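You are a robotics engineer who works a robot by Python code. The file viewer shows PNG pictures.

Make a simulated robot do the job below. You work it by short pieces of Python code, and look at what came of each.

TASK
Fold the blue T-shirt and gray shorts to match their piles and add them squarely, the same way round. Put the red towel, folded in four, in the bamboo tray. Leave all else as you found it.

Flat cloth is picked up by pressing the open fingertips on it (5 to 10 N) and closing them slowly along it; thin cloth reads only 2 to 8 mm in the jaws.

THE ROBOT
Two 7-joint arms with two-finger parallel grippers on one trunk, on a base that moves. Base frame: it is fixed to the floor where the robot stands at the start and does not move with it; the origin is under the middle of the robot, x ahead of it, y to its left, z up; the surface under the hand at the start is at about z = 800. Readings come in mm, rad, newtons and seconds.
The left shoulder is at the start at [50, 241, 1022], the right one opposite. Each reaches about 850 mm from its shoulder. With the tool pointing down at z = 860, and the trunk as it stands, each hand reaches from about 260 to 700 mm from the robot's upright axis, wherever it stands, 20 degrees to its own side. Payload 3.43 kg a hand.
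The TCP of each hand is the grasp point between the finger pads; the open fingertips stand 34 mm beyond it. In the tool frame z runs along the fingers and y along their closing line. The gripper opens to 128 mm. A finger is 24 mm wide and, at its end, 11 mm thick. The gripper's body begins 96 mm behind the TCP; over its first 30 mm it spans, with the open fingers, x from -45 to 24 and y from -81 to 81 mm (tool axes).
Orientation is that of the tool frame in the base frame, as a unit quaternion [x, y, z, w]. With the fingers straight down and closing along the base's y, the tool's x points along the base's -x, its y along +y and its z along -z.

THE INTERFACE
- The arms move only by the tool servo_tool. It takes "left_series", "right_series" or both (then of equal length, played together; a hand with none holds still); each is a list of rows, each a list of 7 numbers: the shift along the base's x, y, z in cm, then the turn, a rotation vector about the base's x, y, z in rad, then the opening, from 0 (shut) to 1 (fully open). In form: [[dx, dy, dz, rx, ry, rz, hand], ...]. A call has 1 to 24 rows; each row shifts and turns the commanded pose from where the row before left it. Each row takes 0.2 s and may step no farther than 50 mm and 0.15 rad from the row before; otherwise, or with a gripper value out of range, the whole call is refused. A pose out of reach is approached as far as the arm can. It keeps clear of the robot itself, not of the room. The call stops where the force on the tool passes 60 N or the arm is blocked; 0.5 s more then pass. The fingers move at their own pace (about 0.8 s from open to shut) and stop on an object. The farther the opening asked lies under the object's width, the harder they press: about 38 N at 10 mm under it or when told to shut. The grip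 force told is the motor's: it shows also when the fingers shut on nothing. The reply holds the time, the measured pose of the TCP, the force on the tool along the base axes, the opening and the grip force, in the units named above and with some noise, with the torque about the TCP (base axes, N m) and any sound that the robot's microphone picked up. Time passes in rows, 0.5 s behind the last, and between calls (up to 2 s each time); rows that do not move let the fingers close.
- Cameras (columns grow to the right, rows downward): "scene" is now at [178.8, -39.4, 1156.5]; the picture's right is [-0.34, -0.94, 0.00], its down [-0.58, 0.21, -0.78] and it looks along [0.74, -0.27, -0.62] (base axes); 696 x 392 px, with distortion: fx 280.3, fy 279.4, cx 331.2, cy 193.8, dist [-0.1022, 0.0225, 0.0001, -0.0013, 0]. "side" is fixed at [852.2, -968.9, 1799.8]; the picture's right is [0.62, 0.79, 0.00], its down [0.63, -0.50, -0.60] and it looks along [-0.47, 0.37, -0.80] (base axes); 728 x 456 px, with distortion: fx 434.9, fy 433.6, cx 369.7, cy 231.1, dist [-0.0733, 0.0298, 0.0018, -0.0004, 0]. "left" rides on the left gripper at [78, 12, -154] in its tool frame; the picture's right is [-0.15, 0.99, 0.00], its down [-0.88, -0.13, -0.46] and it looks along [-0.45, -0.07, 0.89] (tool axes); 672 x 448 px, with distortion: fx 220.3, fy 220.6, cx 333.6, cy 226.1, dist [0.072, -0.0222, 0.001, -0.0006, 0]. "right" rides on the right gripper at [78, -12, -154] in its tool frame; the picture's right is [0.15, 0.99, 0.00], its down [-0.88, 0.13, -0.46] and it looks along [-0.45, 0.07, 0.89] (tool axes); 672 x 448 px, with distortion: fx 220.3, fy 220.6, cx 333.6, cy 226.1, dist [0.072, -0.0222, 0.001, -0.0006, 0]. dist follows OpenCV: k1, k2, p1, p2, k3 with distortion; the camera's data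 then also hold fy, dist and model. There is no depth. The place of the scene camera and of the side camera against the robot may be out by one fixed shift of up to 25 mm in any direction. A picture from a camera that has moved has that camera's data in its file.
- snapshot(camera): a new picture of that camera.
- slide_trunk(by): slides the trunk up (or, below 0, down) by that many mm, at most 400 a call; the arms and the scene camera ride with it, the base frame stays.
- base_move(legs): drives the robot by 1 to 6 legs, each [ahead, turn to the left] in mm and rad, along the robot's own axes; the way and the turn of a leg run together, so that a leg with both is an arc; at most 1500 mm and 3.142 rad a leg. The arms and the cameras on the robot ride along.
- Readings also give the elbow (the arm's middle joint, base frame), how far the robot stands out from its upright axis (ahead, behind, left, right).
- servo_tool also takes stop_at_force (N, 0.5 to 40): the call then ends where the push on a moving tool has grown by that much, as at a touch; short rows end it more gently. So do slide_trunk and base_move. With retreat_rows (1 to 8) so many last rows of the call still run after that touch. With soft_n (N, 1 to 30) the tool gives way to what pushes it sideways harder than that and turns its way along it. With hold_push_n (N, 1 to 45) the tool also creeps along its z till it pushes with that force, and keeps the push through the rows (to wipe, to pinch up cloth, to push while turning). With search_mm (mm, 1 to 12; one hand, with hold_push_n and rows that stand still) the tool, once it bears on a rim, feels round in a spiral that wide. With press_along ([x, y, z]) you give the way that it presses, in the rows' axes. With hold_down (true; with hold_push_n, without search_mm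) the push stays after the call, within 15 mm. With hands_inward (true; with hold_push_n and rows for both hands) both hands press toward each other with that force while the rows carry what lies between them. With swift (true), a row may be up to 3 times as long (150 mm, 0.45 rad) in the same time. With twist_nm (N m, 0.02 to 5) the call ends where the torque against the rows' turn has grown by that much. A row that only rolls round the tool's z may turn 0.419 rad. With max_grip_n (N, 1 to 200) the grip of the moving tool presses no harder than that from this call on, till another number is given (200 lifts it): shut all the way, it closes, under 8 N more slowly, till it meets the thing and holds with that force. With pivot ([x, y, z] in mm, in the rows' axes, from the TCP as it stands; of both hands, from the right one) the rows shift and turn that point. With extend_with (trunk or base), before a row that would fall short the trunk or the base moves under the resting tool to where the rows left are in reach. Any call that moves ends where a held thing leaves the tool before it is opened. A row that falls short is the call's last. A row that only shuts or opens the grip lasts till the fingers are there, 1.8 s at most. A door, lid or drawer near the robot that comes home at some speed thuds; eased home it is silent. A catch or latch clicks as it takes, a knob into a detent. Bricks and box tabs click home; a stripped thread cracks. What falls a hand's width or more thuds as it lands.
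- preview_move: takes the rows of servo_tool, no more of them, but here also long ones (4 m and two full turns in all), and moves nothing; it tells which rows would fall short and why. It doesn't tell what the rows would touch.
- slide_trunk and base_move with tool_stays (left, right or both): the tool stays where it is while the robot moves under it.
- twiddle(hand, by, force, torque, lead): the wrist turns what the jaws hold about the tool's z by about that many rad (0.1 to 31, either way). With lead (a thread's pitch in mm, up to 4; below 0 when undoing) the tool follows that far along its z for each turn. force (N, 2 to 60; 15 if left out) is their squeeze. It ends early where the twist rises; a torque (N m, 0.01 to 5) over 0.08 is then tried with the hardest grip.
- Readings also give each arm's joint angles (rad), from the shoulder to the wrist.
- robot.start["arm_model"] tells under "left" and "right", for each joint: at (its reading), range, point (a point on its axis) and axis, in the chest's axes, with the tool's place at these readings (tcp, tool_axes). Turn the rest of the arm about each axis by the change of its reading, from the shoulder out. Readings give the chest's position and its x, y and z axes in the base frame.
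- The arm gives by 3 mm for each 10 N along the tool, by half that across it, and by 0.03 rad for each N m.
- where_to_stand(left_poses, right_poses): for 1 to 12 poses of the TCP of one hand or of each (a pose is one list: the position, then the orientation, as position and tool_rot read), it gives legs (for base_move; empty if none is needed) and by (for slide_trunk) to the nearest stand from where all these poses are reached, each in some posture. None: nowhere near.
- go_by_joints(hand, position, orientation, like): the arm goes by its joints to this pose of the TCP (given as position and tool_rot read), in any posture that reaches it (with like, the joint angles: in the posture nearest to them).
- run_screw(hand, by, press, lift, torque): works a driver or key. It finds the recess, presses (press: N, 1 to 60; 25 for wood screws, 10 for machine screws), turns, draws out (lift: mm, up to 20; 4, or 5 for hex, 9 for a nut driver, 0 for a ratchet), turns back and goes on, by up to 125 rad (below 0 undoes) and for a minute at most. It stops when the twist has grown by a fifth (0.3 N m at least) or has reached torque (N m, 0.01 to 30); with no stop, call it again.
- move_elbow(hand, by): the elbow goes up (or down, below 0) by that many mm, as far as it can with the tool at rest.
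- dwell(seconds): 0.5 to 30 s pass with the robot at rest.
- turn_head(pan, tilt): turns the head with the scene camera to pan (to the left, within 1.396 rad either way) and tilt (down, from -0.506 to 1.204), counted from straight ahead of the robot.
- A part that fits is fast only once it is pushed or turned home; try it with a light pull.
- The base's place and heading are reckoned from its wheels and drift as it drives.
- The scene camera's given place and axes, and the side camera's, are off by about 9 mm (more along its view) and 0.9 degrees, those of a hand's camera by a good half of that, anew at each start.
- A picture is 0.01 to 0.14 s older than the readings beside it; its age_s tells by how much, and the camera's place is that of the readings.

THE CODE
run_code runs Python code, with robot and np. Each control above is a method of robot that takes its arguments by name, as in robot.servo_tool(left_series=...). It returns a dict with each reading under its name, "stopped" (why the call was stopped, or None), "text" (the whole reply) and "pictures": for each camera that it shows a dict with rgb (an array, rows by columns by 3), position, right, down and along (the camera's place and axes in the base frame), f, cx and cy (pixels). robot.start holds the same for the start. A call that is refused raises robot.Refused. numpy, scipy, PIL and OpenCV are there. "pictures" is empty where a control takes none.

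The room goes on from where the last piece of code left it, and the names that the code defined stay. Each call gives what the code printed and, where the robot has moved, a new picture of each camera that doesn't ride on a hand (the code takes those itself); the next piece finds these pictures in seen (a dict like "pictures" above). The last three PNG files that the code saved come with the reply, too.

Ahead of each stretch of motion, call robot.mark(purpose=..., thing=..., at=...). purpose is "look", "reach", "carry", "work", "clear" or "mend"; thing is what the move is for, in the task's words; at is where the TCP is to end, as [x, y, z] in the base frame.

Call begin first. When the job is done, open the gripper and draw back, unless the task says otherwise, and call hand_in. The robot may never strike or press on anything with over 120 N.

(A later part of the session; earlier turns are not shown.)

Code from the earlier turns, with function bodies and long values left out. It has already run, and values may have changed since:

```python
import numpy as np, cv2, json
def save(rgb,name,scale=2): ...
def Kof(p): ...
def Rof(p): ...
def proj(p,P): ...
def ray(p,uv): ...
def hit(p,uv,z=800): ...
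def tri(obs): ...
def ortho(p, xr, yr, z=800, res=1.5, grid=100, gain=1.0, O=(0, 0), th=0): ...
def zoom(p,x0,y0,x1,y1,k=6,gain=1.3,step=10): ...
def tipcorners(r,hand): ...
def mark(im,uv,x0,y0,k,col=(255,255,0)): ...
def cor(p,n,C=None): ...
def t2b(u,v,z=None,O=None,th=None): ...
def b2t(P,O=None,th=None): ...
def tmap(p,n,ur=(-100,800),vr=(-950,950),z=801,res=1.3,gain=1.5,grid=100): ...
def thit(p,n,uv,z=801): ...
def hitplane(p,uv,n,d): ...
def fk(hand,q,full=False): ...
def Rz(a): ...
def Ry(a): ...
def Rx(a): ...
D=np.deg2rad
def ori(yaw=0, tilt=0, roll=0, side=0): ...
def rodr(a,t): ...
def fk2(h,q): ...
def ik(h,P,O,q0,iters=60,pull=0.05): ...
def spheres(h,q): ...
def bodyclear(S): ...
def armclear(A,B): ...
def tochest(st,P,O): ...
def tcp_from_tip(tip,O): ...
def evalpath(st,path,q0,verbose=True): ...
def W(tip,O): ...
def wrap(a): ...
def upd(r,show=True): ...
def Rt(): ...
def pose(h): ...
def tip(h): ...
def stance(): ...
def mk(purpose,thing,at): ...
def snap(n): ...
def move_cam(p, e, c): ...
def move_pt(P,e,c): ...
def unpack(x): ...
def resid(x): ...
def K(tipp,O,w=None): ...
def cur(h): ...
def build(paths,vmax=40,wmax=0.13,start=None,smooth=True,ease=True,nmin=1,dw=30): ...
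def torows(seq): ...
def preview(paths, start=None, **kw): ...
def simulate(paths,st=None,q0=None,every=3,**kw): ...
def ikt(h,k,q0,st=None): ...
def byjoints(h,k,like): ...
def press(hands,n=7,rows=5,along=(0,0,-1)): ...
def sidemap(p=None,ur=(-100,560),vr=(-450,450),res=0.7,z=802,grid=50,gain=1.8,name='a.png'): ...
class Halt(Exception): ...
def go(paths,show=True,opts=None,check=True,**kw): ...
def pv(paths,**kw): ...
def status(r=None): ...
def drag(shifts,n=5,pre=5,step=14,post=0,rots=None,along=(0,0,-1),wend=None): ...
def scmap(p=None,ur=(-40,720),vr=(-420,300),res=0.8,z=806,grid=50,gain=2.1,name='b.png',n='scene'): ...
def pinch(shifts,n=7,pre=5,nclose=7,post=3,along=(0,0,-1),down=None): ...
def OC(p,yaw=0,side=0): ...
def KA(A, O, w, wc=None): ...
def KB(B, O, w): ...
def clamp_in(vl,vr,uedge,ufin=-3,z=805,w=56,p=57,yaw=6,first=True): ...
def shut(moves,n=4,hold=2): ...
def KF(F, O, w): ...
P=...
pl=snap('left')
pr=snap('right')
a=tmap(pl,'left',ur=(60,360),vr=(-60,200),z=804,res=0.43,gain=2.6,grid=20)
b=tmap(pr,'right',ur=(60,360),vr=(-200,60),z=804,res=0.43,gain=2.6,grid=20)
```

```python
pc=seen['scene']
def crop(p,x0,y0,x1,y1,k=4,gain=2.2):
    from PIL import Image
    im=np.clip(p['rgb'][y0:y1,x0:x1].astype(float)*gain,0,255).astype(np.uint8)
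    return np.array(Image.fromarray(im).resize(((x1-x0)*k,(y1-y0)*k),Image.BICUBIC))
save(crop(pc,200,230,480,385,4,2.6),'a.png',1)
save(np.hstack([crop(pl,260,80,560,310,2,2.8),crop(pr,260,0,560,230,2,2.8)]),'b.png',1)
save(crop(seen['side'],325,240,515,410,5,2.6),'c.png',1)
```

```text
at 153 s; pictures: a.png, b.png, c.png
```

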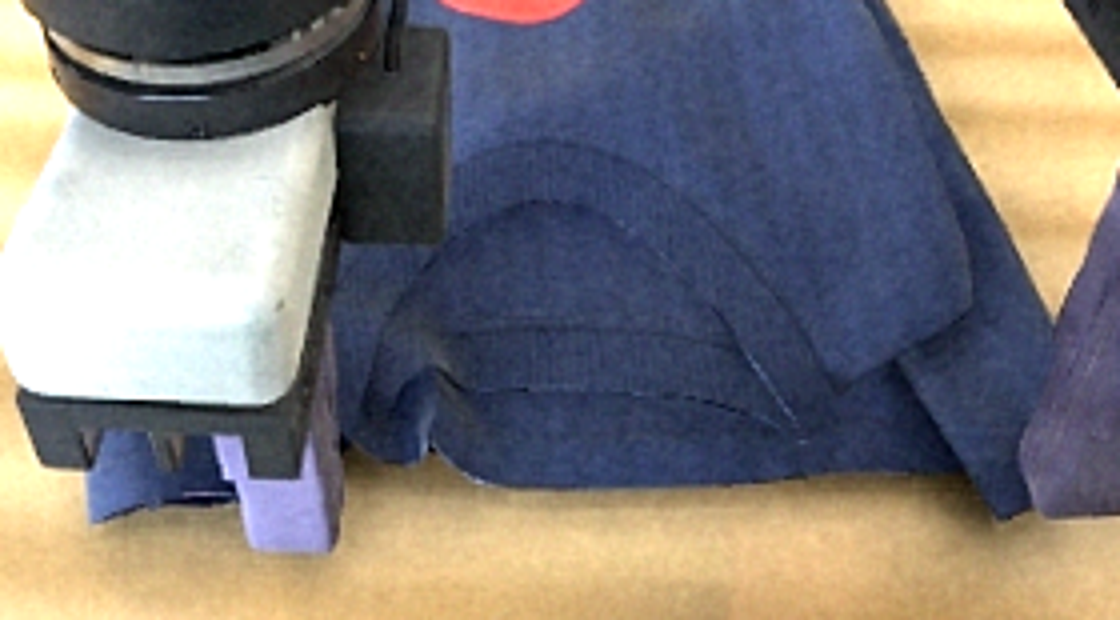

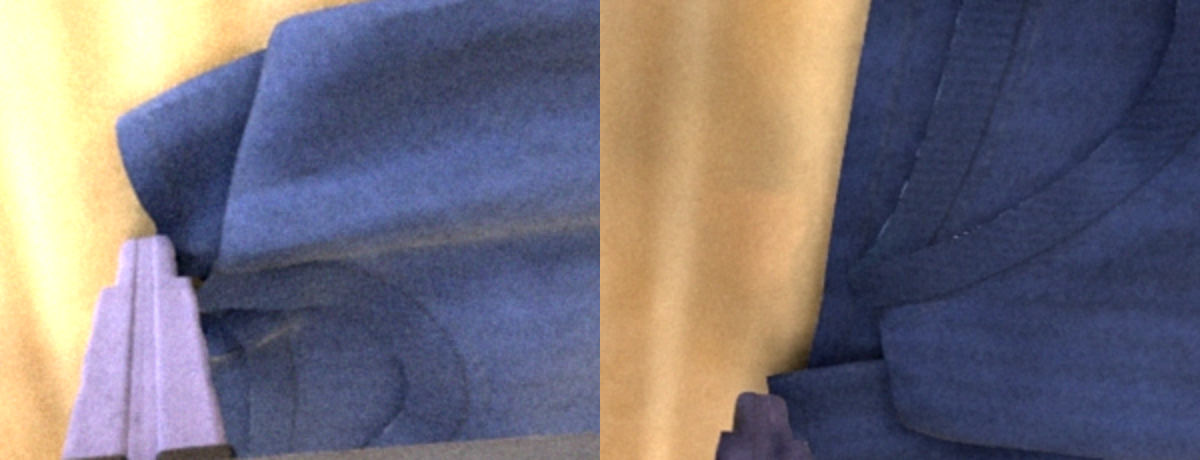

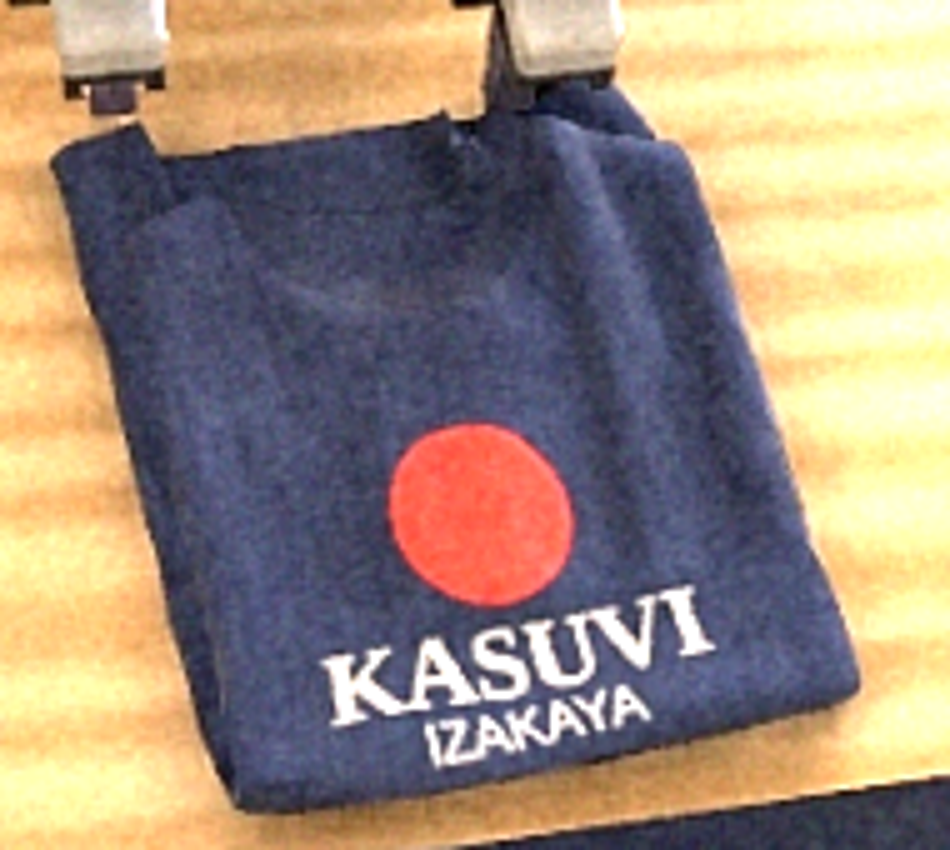

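```python
mk('mend','blue T-shirt',(128,95,802))
drag({'left':(-6,48)},n=5,pre=1,step=12)
def OV(yaw): return ori(yaw,0,0)   # vertical tool; yaw 0 = camera toward robot
A0={'left':np.array([190.,-19]),'right':np.array([400.,-9])}
def spin_keys(a0,a1,A0,c0,c1,tot,y0,z,n=6,w=0):
    P={}
    for h in A0:
        P[h]=[]
        for a in np.linspace(a0,a1,n+1)[1:]:
            c=c0+(c1-c0)*a/tot;p=c+Rz(D(a))[:2,:2]@(A0[h]-c0)
            P[h].append(K((p[0],p[1],z[h]),OV(y0[h]+a),w))
    return P
c0=np.array([295.,-14]);c1=np.array([295.,-6])
P0={'left':[K((140,85,840),OC(-4,15),0),K((185,-10,838),OV(-5),0),K((190,-19,808),OV(0),0)],
    'right':[K((230,-150,850),OC(-4,20),0),K((390,-25,845),OV(-5),0),K((400,-9,808),OV(0),0)]}
S=spin_keys(0,-182,A0,c0,c1,-182,{'left':0,'right':0},{'left':806,'right':806},n=12)
simulate({h:P0[h]+S[h] for h in S},every=3)
pl=snap('left')
a=tmap(pl,'left',ur=(60,360),vr=(-60,200),z=804,res=0.43,gain=2.6,grid=20);save(a,'a.png',1)
```

```text
l tip [128.9  93.3 804. ] z [-0.1  -0.   -0.99] y [ 0.99  0.   -0.1 ] F [-0.2 -2.7  4.5] w 0.0 g 29.5 q [ 2.02  0.54 -1.88  2.1   1.99 -1.34 -0.15] el [ 102.  382. 1139.]
r tip [ 130.4 -162.7  837. ] z [-0.1   0.   -0.99] y [ 0.99  0.   -0.1 ] F [-1.4  1.5 -0.2] w 0.0 g 30.0 q [ 1.99  0.8  -1.74  2.16 -1.16  1.54 -0.23] el [  73. -452. 1115.]
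stance [-197.1   -5.8    0.6 1024.2] t 155.0 out [410.0, 280.0, 450.0, 510.0]
0 l e=0/0.00 q=[ 2.   0.5 -1.9  2.1  2.  -1.4 -0.1] el=[ 101.  383. 1133.] body=118 | r e=0/0.00 q=[ 2.   0.8 -1.7  2.2 -1.2  1.5 -0.2] el=[  71. -451. 1114.] body=124 arms=106
3 l e=0/0.00 q=[ 2.   0.5 -1.8  2.1  2.  -1.4  0.1] el=[  98.  384. 1141.] body=126 | r e=0/0.00 q=[ 1.9  0.6 -1.7  1.8 -1.2  1.6 -0.7] el=[ 102. -412. 1115.] body=167 arms=101
6 l e=0/0.00 q=[ 2.   0.5 -1.8  2.   2.  -1.4  0.5] el=[ 108.  365. 1141.] body=145 | r e=0/0.00 q=[ 1.9  0.5 -1.7  1.5 -1.3  1.6 -1.2] el=[ 129. -363. 1112.] body=147 arms=84
9 l e=0/0.00 q=[ 2.   0.4 -1.7  1.9  2.  -1.4  0.9] el=[ 122.  331. 1143.] body=132 | r e=0/0.00 q=[ 1.9  0.3 -1.7  1.2 -1.3  1.6 -1.7] el=[ 150. -304. 1105.] body=123 arms=59
12 l e=0/0.00 q=[ 2.   0.2 -1.7  1.8  2.  -1.4  1.3] el=[ 132.  293. 1142.] body=116 | r e=0/0.00 q=[ 1.8  0.  -1.7  0.8 -1.3  1.6 -2.2] el=[ 158. -234. 1093.] body=95 arms=54
15 l e=0/0.00 q=[ 1.9  0.2 -1.8  1.8  1.9 -1.4  1.3] el=[ 142.  288. 1118.] body=117 | r e=0/0.00 q=[ 1.7 -0.1 -1.7  0.7 -1.4  1.6 -2.3] el=[ 160. -204. 1066.] body=84 arms=49
18 l e=0/0.00 q=[ 1.8  0.4 -1.7  1.8  1.8 -1.5  0.9] el=[ 136.  329. 1102.] body=136 | r e=0/0.00 q=[ 1.7  0.1 -1.7  0.9 -1.4  1.6 -1.8] el=[ 162. -260. 1073.] body=108 arms=63
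21 l e=0/0.00 q=[ 1.8  0.4 -1.7  1.8  1.8 -1.5  0.4] el=[ 130.  353. 1090.] body=147 | r e=0/0.00 q=[ 1.8  0.3 -1.7  1.2 -1.3  1.5 -1.3] el=[ 154. -309. 1081.] body=128 arms=63
24 l e=0/0.00 q=[ 1.8  0.5 -1.7  1.7  1.8 -1.5 -0.1] el=[ 130.  359. 1081.] body=150 | r e=0/0.00 q=[ 1.8  0.4 -1.8  1.4 -1.3  1.5 -0.9] el=[ 142. -347. 1090.] body=142 arms=63
27 l e=0/0.00 q=[ 1.8  0.4 -1.7  1.5  1.7 -1.6 -0.6] el=[ 137.  345. 1075.] body=145 | r e=0/0.00 q=[ 1.9  0.5 -1.8  1.6 -1.3  1.5 -0.4] el=[ 130. -370. 1098.] body=151 arms=62
30 l e=0/0.00 q=[ 1.7  0.3 -1.7  1.3  1.7 -1.6 -1.1] el=[ 148.  315. 1069.] body=133 | r e=0/0.00 q=[ 1.9  0.5 -1.8  1.8 -1.3  1.5  0.2] el=[ 126. -376. 1106.] body=152 arms=63
33 l e=0/0.00 q=[ 1.7  0.2 -1.6  1.   1.7 -1.6 -1.6] el=[ 157.  269. 1063.] body=114 | r e=0/0.00 q=[ 1.9  0.5 -1.8  1.8 -1.3  1.4  0.7] el=[ 129. -362. 1115.] body=146 arms=63
36 l e=0/0.00 q=[ 1.7 -0.  -1.6  0.7  1.7 -1.6 -2.1] el=[ 159.  213. 1057.] body=91 | r e=0/0.00 q=[ 1.9  0.4 -1.8  1.8 -1.3  1.4  1.1] el=[ 137. -332. 1123.] body=133 arms=63
39 l e=0/0.00 q=[ 1.7 -0.2 -1.6  0.5  1.6 -1.6 -2.5] el=[ 151.  162. 1053.] body=69 | r e=0/0.00 q=[ 1.9  0.2 -1.8  1.8 -1.3  1.4  1.5] el=[ 144. -300. 1127.] body=119 arms=31
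at 155 s; pictures: scene, side, a.png
```

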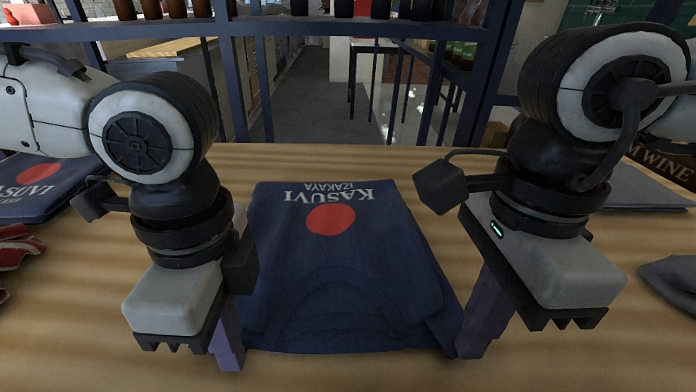

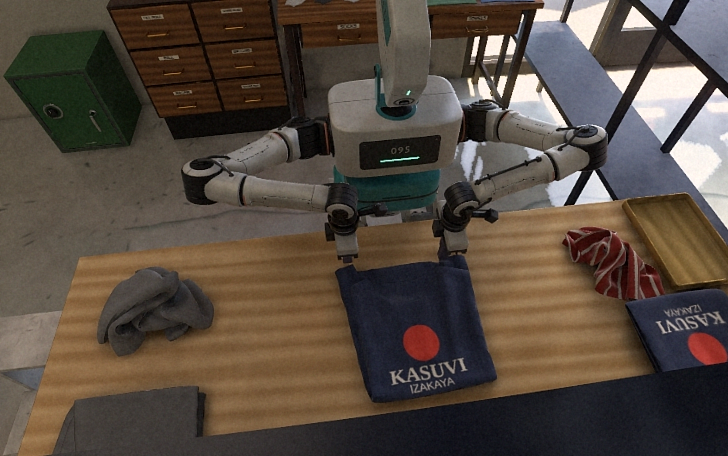

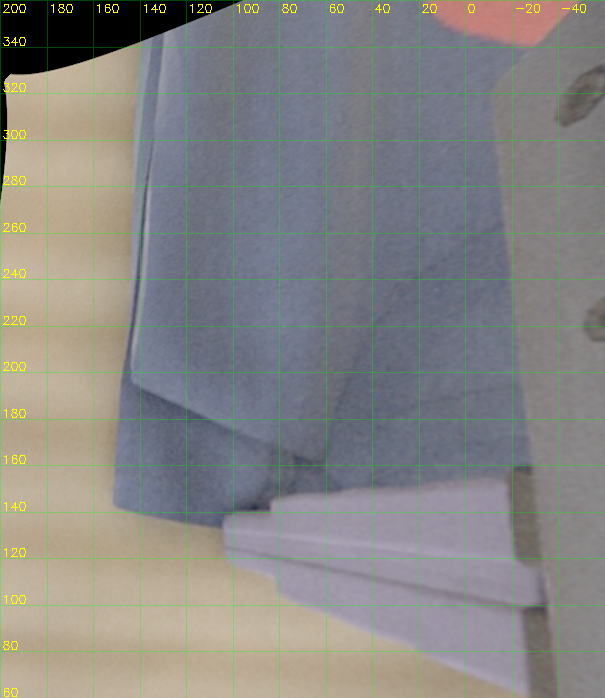

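```python
c1=np.array([288.,0])
mk('reach','blue T-shirt',(190,-19,806))
P0={'left':[K((132,92,832),OC(-4,8),0),K((182,-8,838),OV(-8),0),K((190,-19,806),OV(0),0)],
    'right':[K((200,-155,850),OC(-4,15),0),K((388,-28,842),OV(-8),0),K((400,-9,807),OV(0),0)]}
go(P0,show=False)
mk('work','blue T-shirt',(393,0,805))
press(['left','right'],n=5,rows=4)
zz={h:tip(h)[2] for h in A0}
def arc(a0,a1,n):
    S=spin_keys(a0,a1,A0,c0,c1,-182,{'left':0,'right':0},zz,n=n)
    S0=spin_keys(a0-1,a0,A0,c0,c1,-182,{'left':0,'right':0},zz,n=1)
    a={}
    for h in S:
        ks=S0[h]+S[h];a[h+'_series']=torows([(k[0]-34*k[1][:,2],k[1],0) for k in ks])
    return a
a=arc(0,-50,7);print(robot.preview_move(**a)['text'])
upd(robot.servo_tool(**a,hold_push_n=5,press_along=[0,0,-1]))
save(crop(snap('side'),300,220,540,430,4,2.2),'c.png',1)
```

```text
TEXT: ['left_mean force: [0.23, 0.69, 4.14]', 'right_mean force: [-2.21, -0.18, 5.34]']
l tip [189.1 -18.1 803.5] z [-0.   -0.01 -1.  ] y [ 0.    1.   -0.01] F [-0.3  0.9  4.9] w 0.0 g 29.5 q [ 2.17  0.09 -2.05  1.74  2.16 -1.13  1.35] el [ 114.  249. 1191.]
r tip [399.4  -9.4 808.1] z [ 0. -0. -1.] y [ 0.  1. -0.] F [-1.8 -1.2  5.4] w 0.0 g 29.7 q [ 1.7  -0.1  -1.67  0.61 -1.41  1.61 -2.42] el [ 162. -191. 1061.]
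stance [-197.1   -5.8    0.6 1023.3] t 159.9 out [640.0, 280.0, 310.0, 300.0]
every row is in reach
l tip [220.2  66.7 803.6] z [-0.01 -0.   -1.  ] y [ 0.76  0.64 -0.01] F [-2.8 -1.7  4.2] w 0.0 g 30.0 q [ 2.05  0.38 -1.98  1.8   1.98 -1.28  0.39] el [ 117.  337. 1152.]
r tip [364.6 -86.7 807.7] z [ 0. -0. -1.] y [0.77 0.64 0.  ] F [1.4 3.4 5.2] w 0.0 g 29.5 q [ 1.74  0.27 -1.69  1.16 -1.39  1.57 -1.38] el [ 158. -306. 1073.]
stance [-197.1   -5.8    0.6 1023.3] t 161.8 out [620.0, 280.0, 400.0, 370.0]
at 162 s; pictures: scene, side, c.png
```

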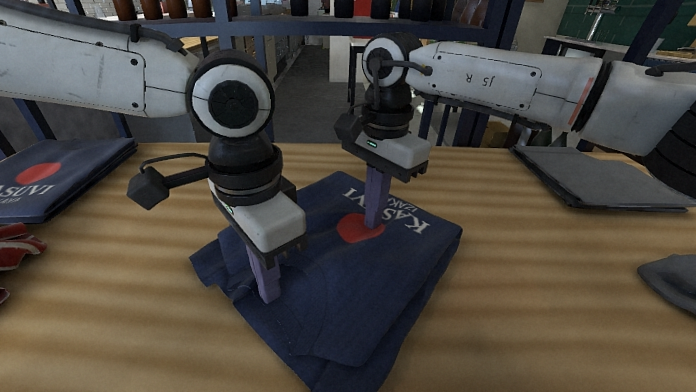

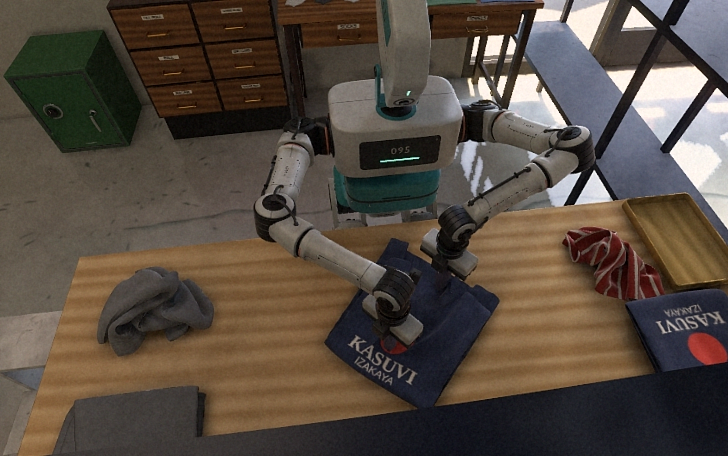

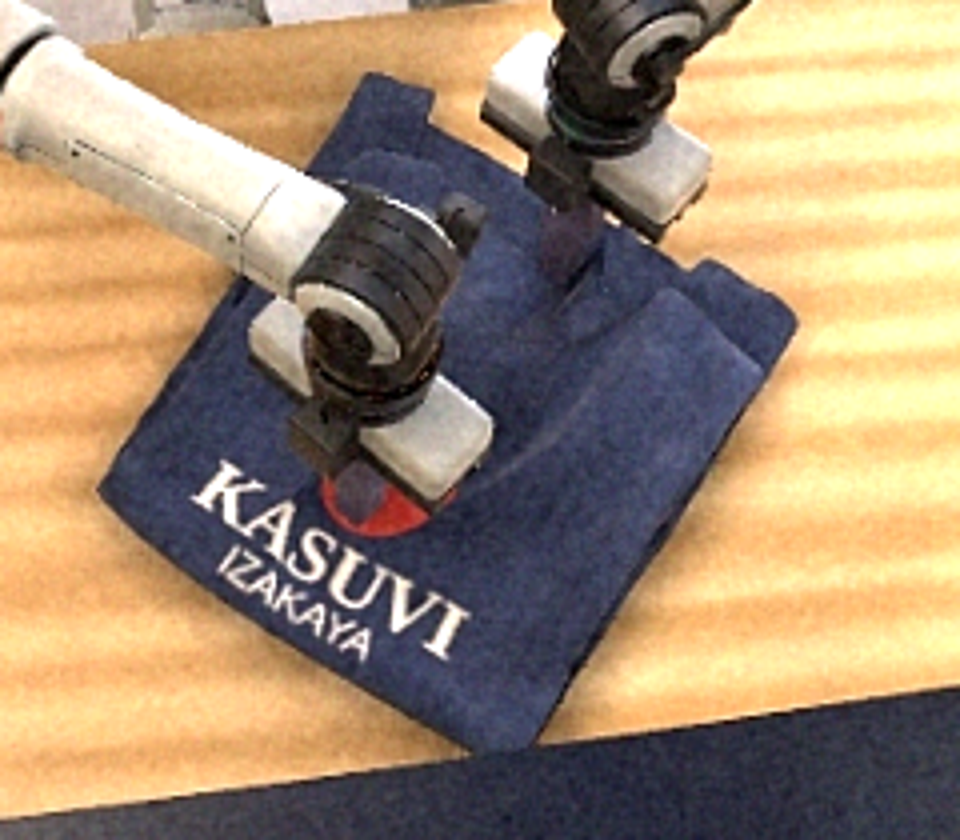

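```python
sidemap(seen['side'],ur=(0,600),vr=(-330,330),res=0.8,z=806,name='a.png')
scmap(seen['scene'],ur=(50,650),vr=(-330,330),res=0.8,z=806,name='b.png')
pl=snap('left');pr=snap('right');save(np.hstack([crop(pl,0,0,672,448,1,2),crop(pr,0,0,672,448,1,2)]),'c.png',1)
```

```text
at 162 s; pictures: a.png, b.png, c.png
```

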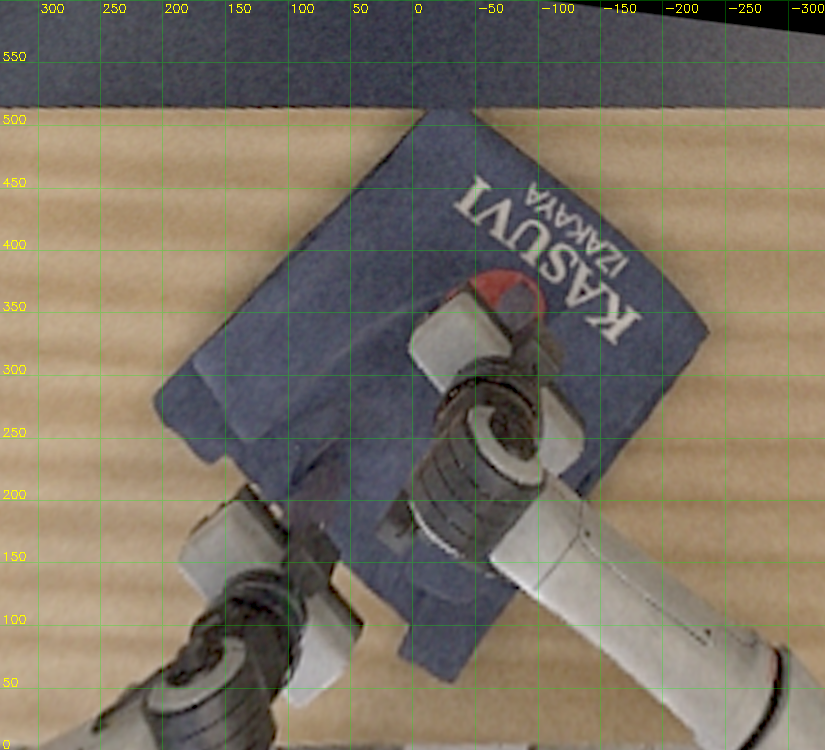

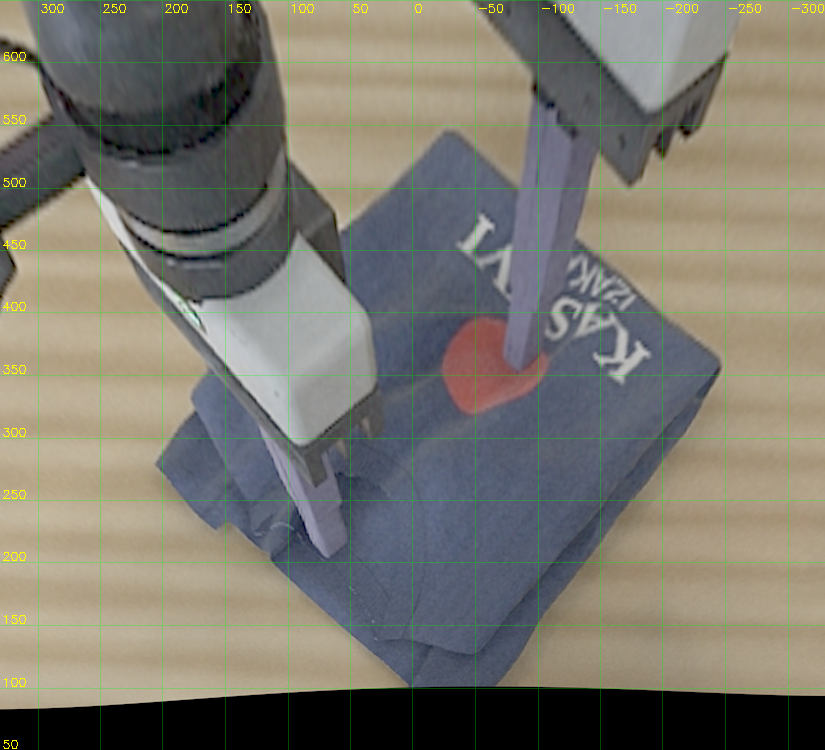

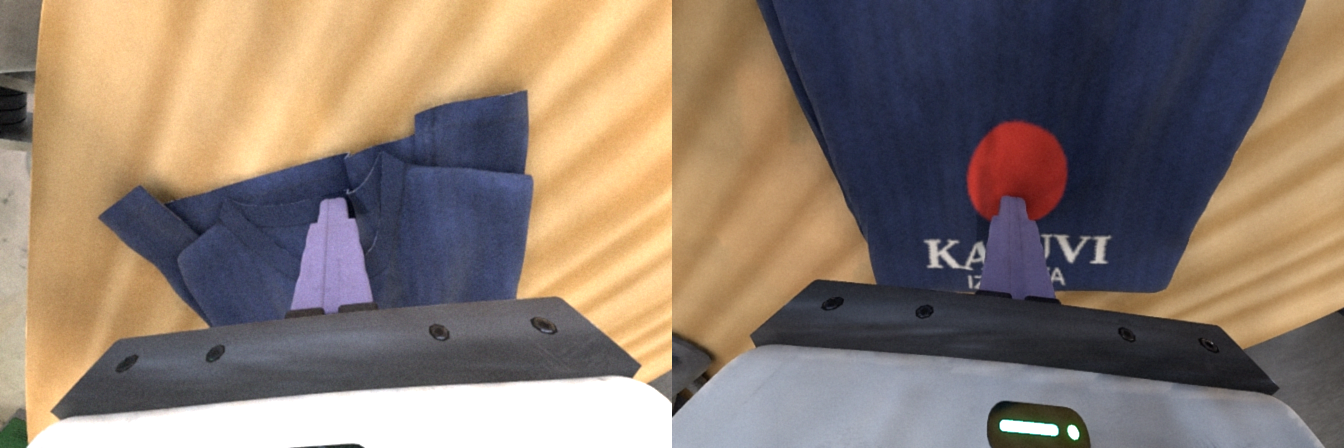

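```python
a=arc(-50,-110,8);print(robot.preview_move(**a)['text'])
upd(robot.servo_tool(**a,hold_push_n=5,press_along=[0,0,-1]))
pl=snap('left');pr=snap('right');save(np.hstack([crop(pl,0,0,672,448,1,2),crop(pr,0,0,672,448,1,2)]),'c.png',1)
sidemap(ur=(0,600),vr=(-330,330),res=0.8,z=806,name='a.png')
```

```text
every row is in reach
l tip [320.1  95.2 803.4] z [-0.  0. -1.] y [ 0.94 -0.34 -0.  ] F [-3.9 -0.2  5.9] w 0.0 g 29.7 q [ 1.86  0.36 -1.84  1.4   1.87 -1.46 -0.95] el [ 138.  331. 1102.]
r tip [ 259.9 -106.1  807.7] z [ 0.01  0.   -1.  ] y [ 0.94 -0.35  0.01] F [ 2.5 -0.1  4.7] w 0.0 g 29.7 q [ 1.82  0.52 -1.72  1.72 -1.36  1.51 -0.02] el [ 131. -379. 1090.]
stance [-197.1   -5.8    0.6 1023.3] t 164.0 out [580.0, 280.0, 400.0, 440.0]
at 164 s; pictures: scene, side, c.png, a.png
```

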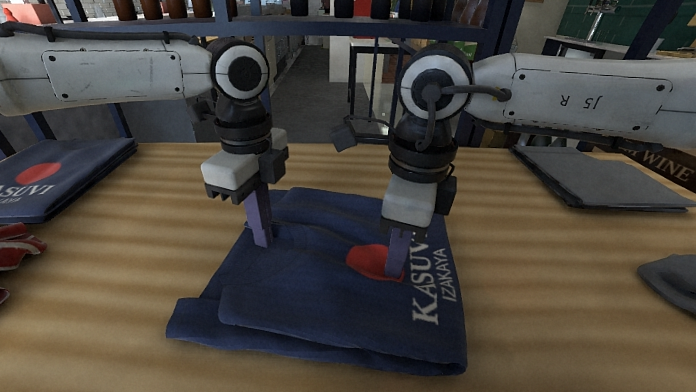

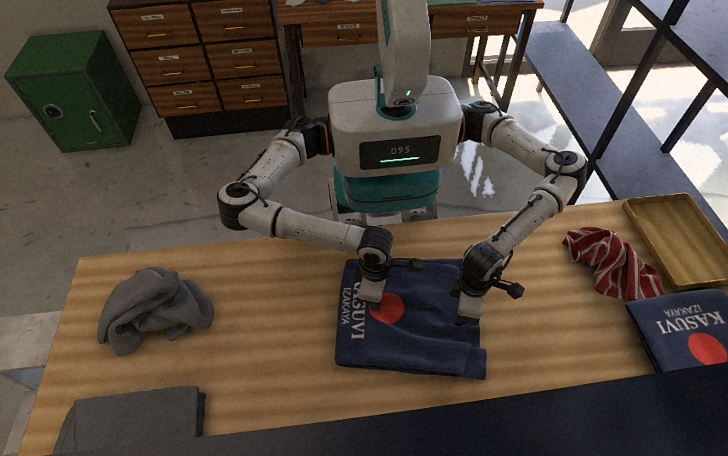

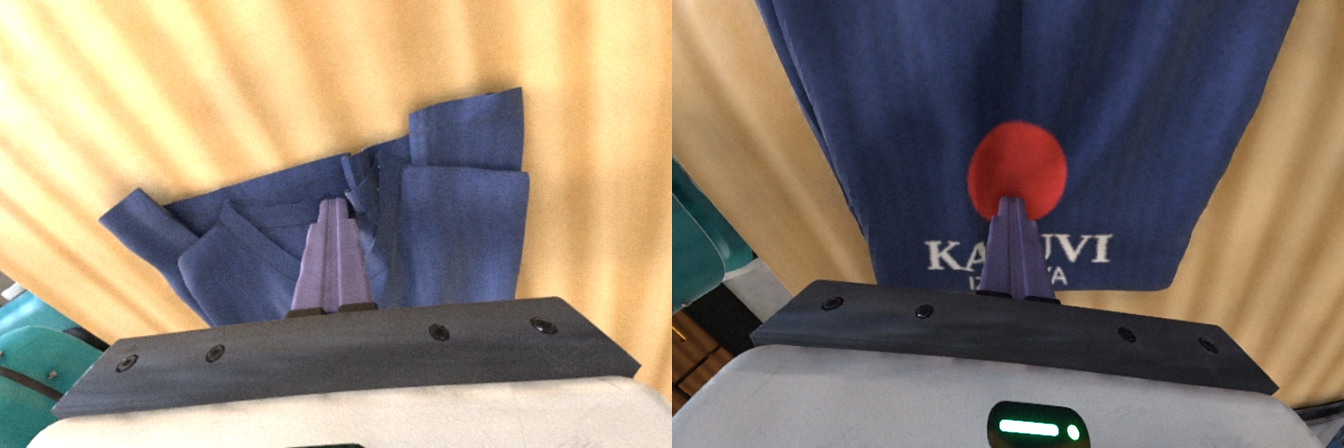

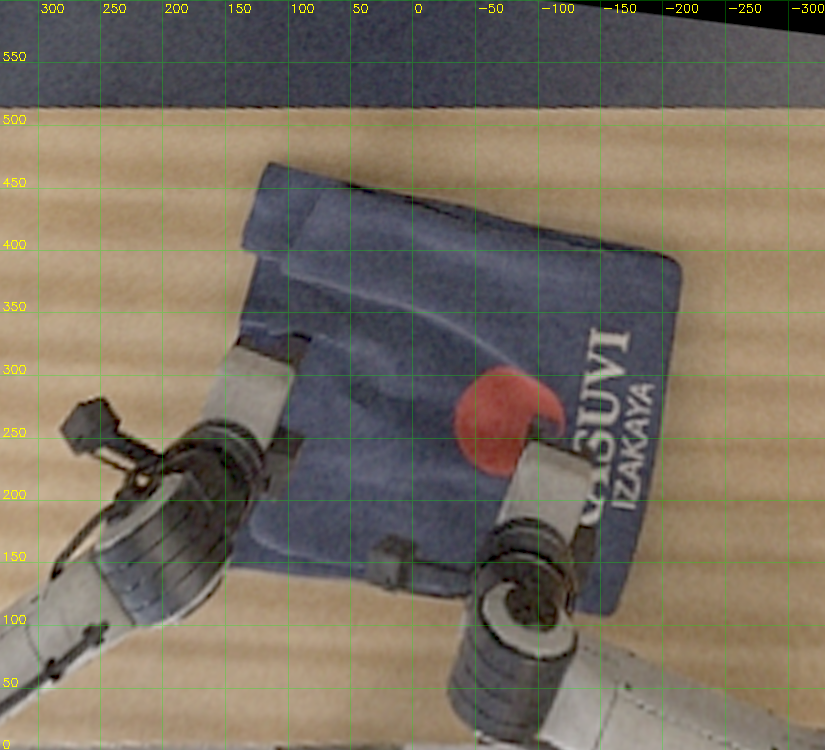

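```python
a=arc(-110,-186,10);t=robot.preview_move(**a)['text'];print(t)
if 'every row' in t:
    upd(robot.servo_tool(**a,hold_push_n=5,press_along=[0,0,-1]))
pl=snap('left');pr=snap('right');save(np.hstack([crop(pl,0,0,672,448,1,2),crop(pr,0,0,672,448,1,2)]),'c.png',1)
sidemap(ur=(0,600),vr=(-330,330),res=0.8,z=806,name='a.png')
scmap(ur=(50,650),vr=(-330,330),res=0.8,z=806,name='b.png')
```

```text
every row is in reach
l tip [391.8  -4.1 803.6] z [ 0.    0.01 -1.  ] y [-0.1  -0.99 -0.01] F [-0.8  2.5  3.4] w 0.0 g 29.3 q [ 1.7  -0.12 -1.69  0.63  1.74 -1.6  -2.5 ] el [ 156.  181. 1061.]
r tip [183.1   5.  807.4] z [ 0. -0. -1.] y [-0.11 -0.99  0.  ] F [-0.8 -2.1  7. ] w 0.0 g 29.5 q [ 1.9   0.21 -1.75  1.78 -1.27  1.41  1.64] el [ 150. -290. 1120.]
stance [-197.1   -5.8    0.6 1023.3] t 166.5 out [680.0, 280.0, 300.0, 340.0]
at 167 s; pictures: scene, side, c.png, a.png, b.png
```

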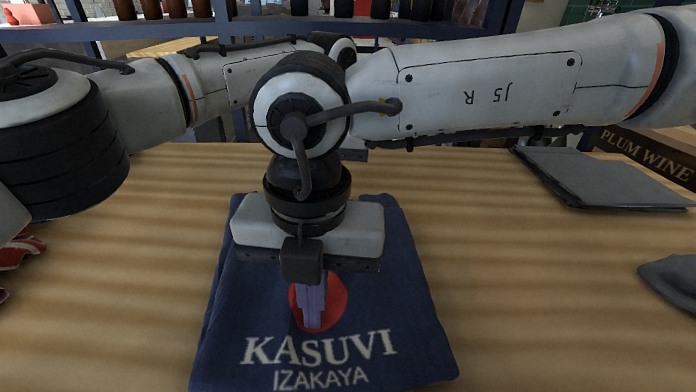

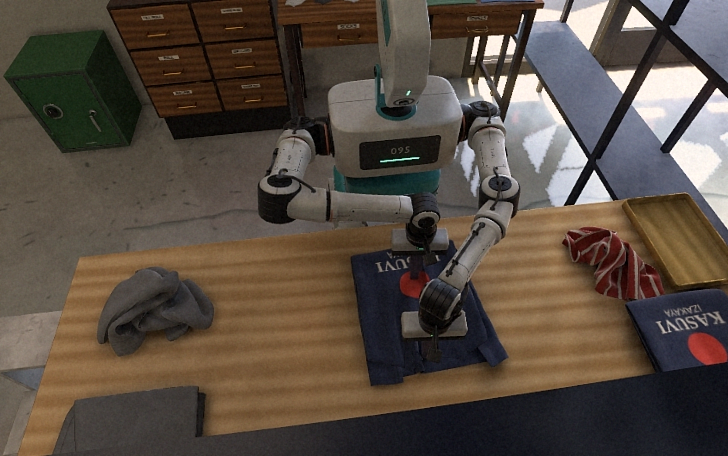

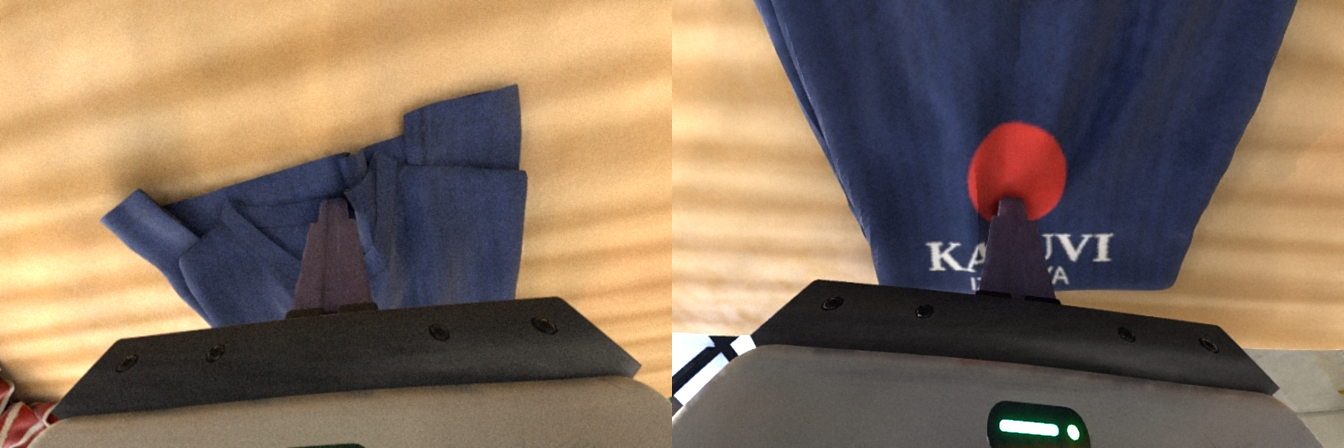

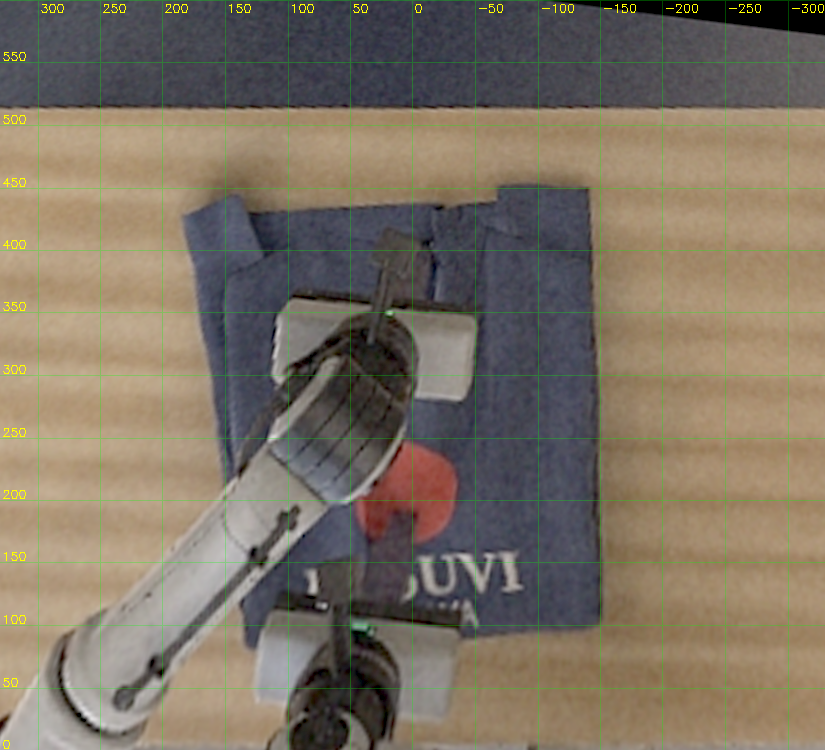

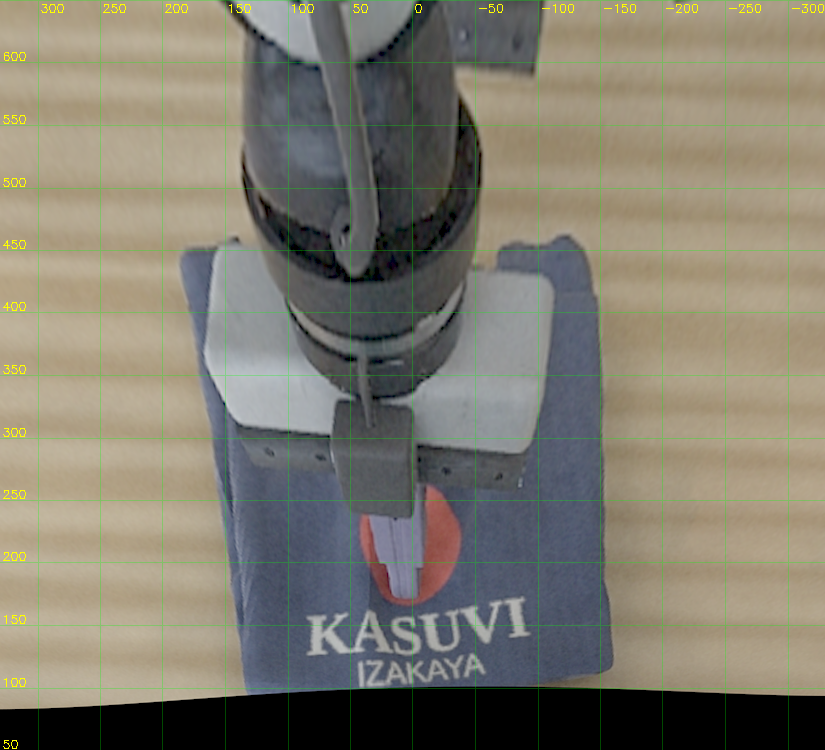

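```python
mk('reach','blue T-shirt',(345,128,850))
def OR(yaw,tilt,side=0): return ori(yaw,tilt,180,side)   # closing along v, camera far/above
P={'left':[K((388,10,835),OR(-4,2),0),K((350,120,850),OR(3,4),60)],'right':[K((195,-5,838),OR(-4,2),0),K((362,-100,850),OR(3,4),60)]}
simulate(P,every=2);go(P)
pl=snap('left');pr=snap('right');save(np.hstack([crop(pl,0,0,672,448,1,2),crop(pr,0,0,672,448,1,2)]),'c.png',1)
a=tmap(pl,'left',ur=(280,480),vr=(10,210),z=807,res=0.33,gain=2.6,grid=20)
b=tmap(pr,'right',ur=(280,480),vr=(-180,20),z=807,res=0.33,gain=2.6,grid=20)
save(np.hstack([a,b]),'a.png',1)
scmap(ur=(50,550),vr=(-250,250),res=0.6,z=807,name='b.png')
```

```text
0 l e=0/0.00 q=[ 1.7 -0.1 -1.7  0.6  1.7 -1.6 -2.5] el=[ 154.  178. 1059.] body=75 | r e=0/0.00 q=[ 1.9  0.2 -1.7  1.8 -1.3  1.4  1.6] el=[ 147. -290. 1120.] body=115 arms=30
2 l e=0/0.00 q=[ 1.8  0.  -1.6  0.9  1.7 -1.6 -2.4] el=[ 156.  233. 1080.] body=98 | r e=0/0.00 q=[ 2.   0.3 -1.7  1.7 -1.3  1.5  1.5] el=[ 138. -310. 1134.] body=122 arms=23
4 l e=0/0.00 q=[ 1.8  0.2 -1.6  1.1  1.7 -1.6 -2.2] el=[ 150.  291. 1087.] body=122 | r e=0/0.00 q=[ 1.9  0.3 -1.7  1.6 -1.3  1.5  1.2] el=[ 137. -329. 1125.] body=131 arms=18
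6 l e=0/0.00 q=[ 1.8  0.4 -1.6  1.3  1.7 -1.6 -2.2] el=[ 138.  334. 1089.] body=139 | r e=0/0.00 q=[ 1.9  0.3 -1.8  1.3 -1.3  1.5  0.9] el=[ 141. -328. 1114.] body=132 arms=33
7 l e=0/0.00 q=[ 1.8  0.4 -1.6  1.3  1.7 -1.6 -2.2] el=[ 134.  344. 1089.] body=143 | r e=0/0.00 q=[ 1.9  0.3 -1.8  1.2 -1.3  1.5  0.9] el=[ 143. -325. 1110.] body=131 arms=50
rows 7
l tip [350.8 119.2 847.7] z [ 0.08 -0.   -1.  ] y [ 0.04 -1.    0.  ] F [-0.  -1.9  0.8] w 59.8 g 0.1 q [ 1.82  0.42 -1.66  1.35  1.73 -1.58 -2.17] el [ 135.  346. 1095.]
r tip [361.1 -98.1 848. ] z [ 0.06  0.01 -1.  ] y [ 0.06 -1.   -0.  ] F [-1.5  1.  -0.9] w 59.8 g 0.0 q [ 1.86  0.33 -1.74  1.26 -1.33  1.55  0.86] el [ 147. -326. 1106.]
stance [-197.1   -5.8    0.6 1024.2] t 169.3 out [640.0, 280.0, 410.0, 390.0]
at 169 s; pictures: scene, side, c.png, a.png, b.png
```

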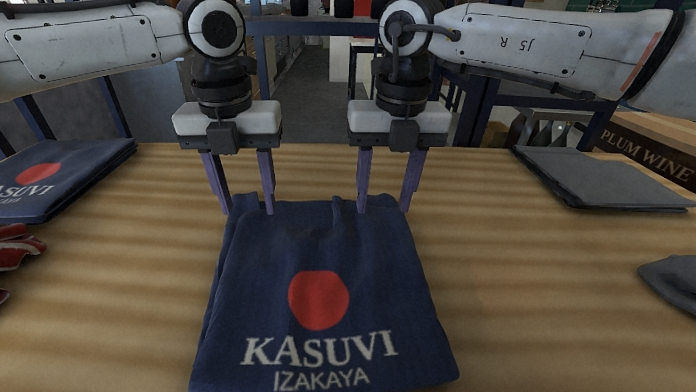

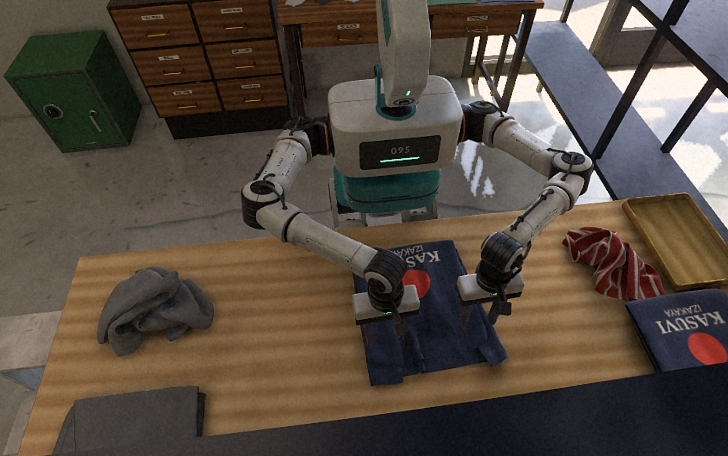

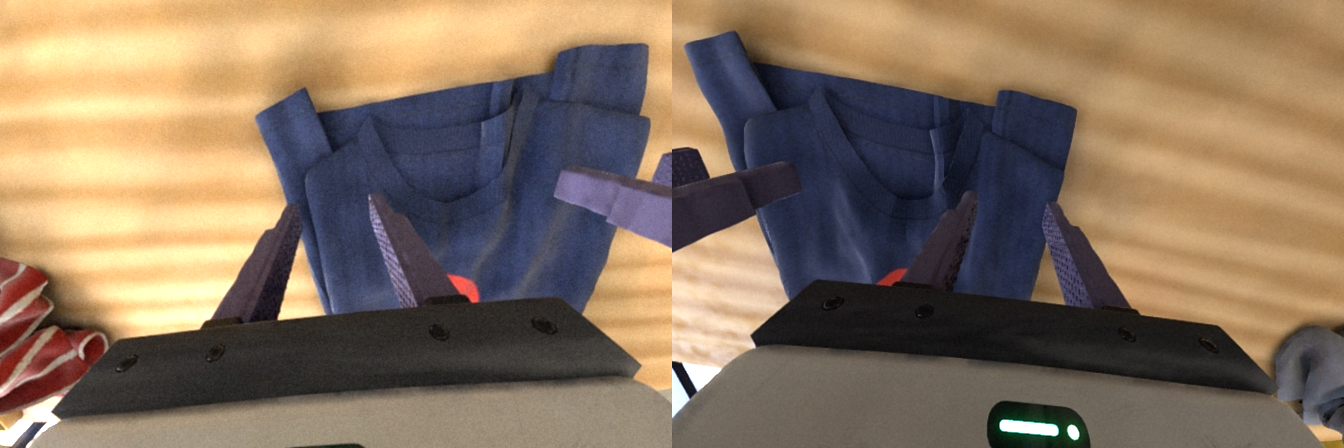

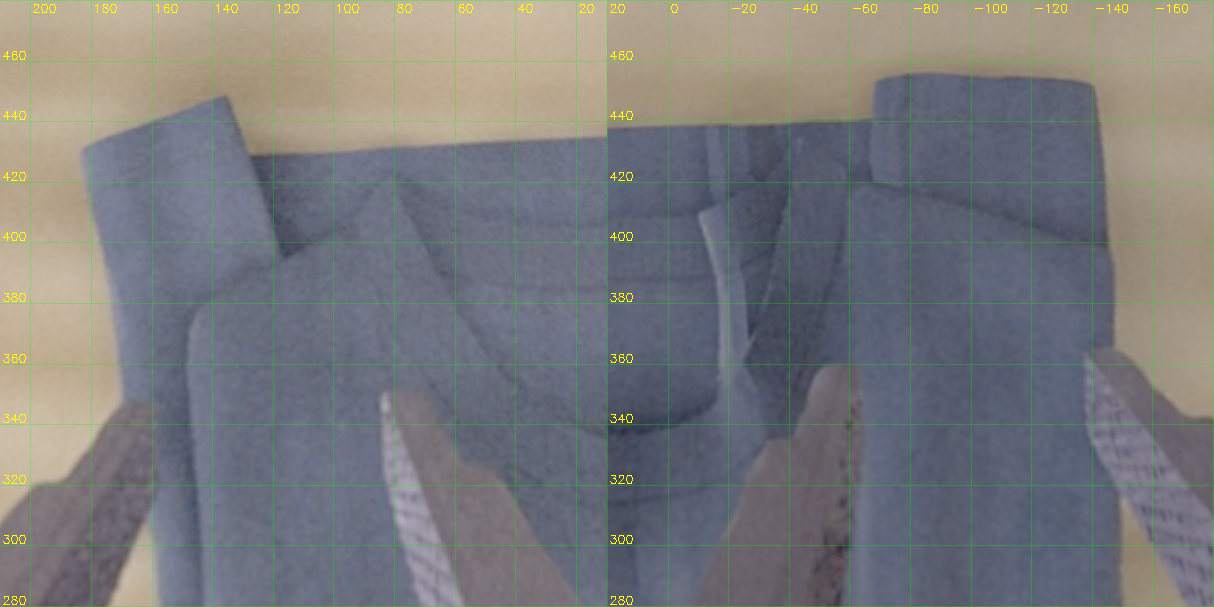

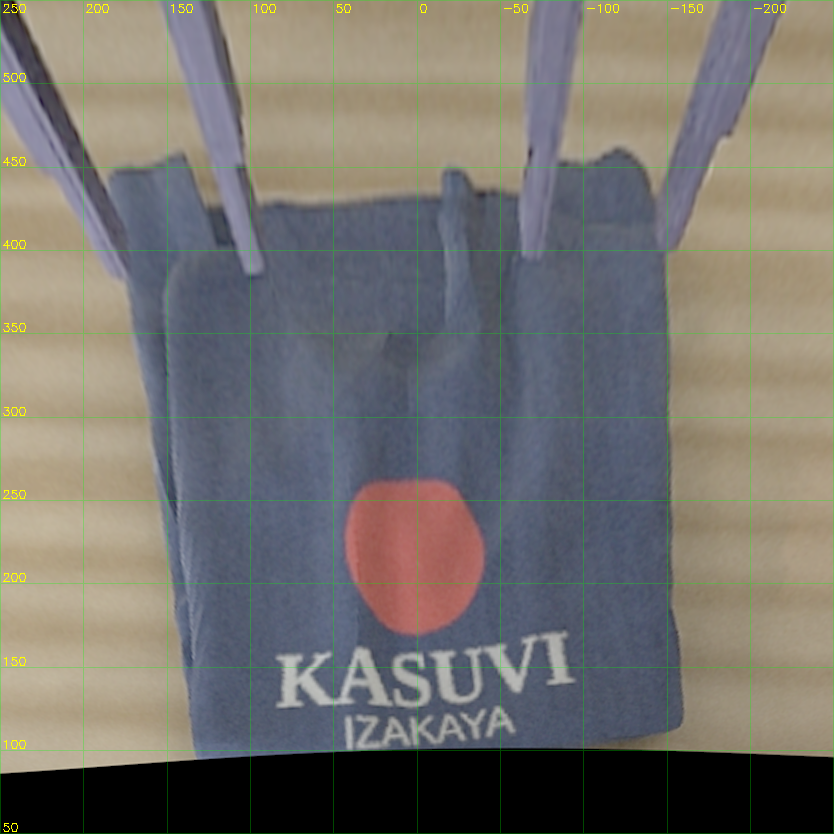

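```python
mk('reach','blue T-shirt',(353,113,807))
P={'left':[K((353,114,811),OR(3.5,1,2.5),52)],'right':[K((372,-106,812),OR(3.5,1,-1),52)]}
go(P,vmax=22,show=False)
r=press(['left','right'],n=8,rows=5)
print({k:np.round(v,2) for k,v in r.items() if 'torque' in k})
r=pinch({'left':(0,-7),'right':(0,7)},n=8,pre=1,nclose=7,post=3)
pl=snap('left');pr=snap('right');save(np.hstack([crop(pl,136,40,536,330,2,2.2),crop(pr,136,40,536,330,2,2.2)]),'c.png',1)
save(crop(snap('scene'),170,150,480,392,4,2.2),'b.png',1)
```

```text
TEXT: ['left_mean force: [0.15, 0.37, 3.62]', 'right_mean force: [-0.17, 1.15, 3.76]']
l tip [352.3 114.3 807.2] z [ 0.01  0.04 -1.  ] y [ 0.06 -1.   -0.04] F [-0.5  0.1  7. ] w 51.8 g 0.1 q [ 1.77  0.34 -1.72  1.26  1.74 -1.57 -2.19] el [ 146.  324. 1079.]
r tip [ 371.6 -106.7  808.3] z [ 0.03 -0.01 -1.  ] y [ 0.06 -1.    0.02] F [0.1 1.2 6.6] w 51.8 g 0.0 q [ 1.79  0.3  -1.77  1.18 -1.36  1.52  0.8 ] el [ 155. -318. 1085.]
stance [-197.1   -5.8    0.6 1023.8] t 171.8 out [660.0, 280.0, 390.0, 380.0]
{'left_torque': array([-0.1 , -0.02,  0.33]), 'right_torque': array([-0.09,  0.22, -0.09])}
TEXT: ['left_mean force: [0.14, 1.08, 8.03]', 'right_mean force: [-1.26, -1.84, 7.9]']
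l tip [352.9 106.9 807.3] z [ 0.02  0.05 -1.  ] y [ 0.06 -1.   -0.04] F [-0.   1.4  8.4] w 8.8 g 33.9 q [ 1.76  0.32 -1.72  1.25  1.73 -1.57 -2.18] el [ 148.  318. 1079.]
r tip [ 372.3 -100.3  809. ] z [ 0.03 -0.02 -1.  ] y [ 0.06 -1.    0.03] F [-0.  -2.3  7.7] w 8.4 g 29.6 q [ 1.79  0.28 -1.77  1.16 -1.36  1.53  0.81] el [ 156. -309. 1085.]
stance [-197.1   -5.8    0.6 1023.7] t 174.8 out [660.0, 280.0, 390.0, 380.0]
at 175 s; pictures: scene, side, c.png, b.png
```

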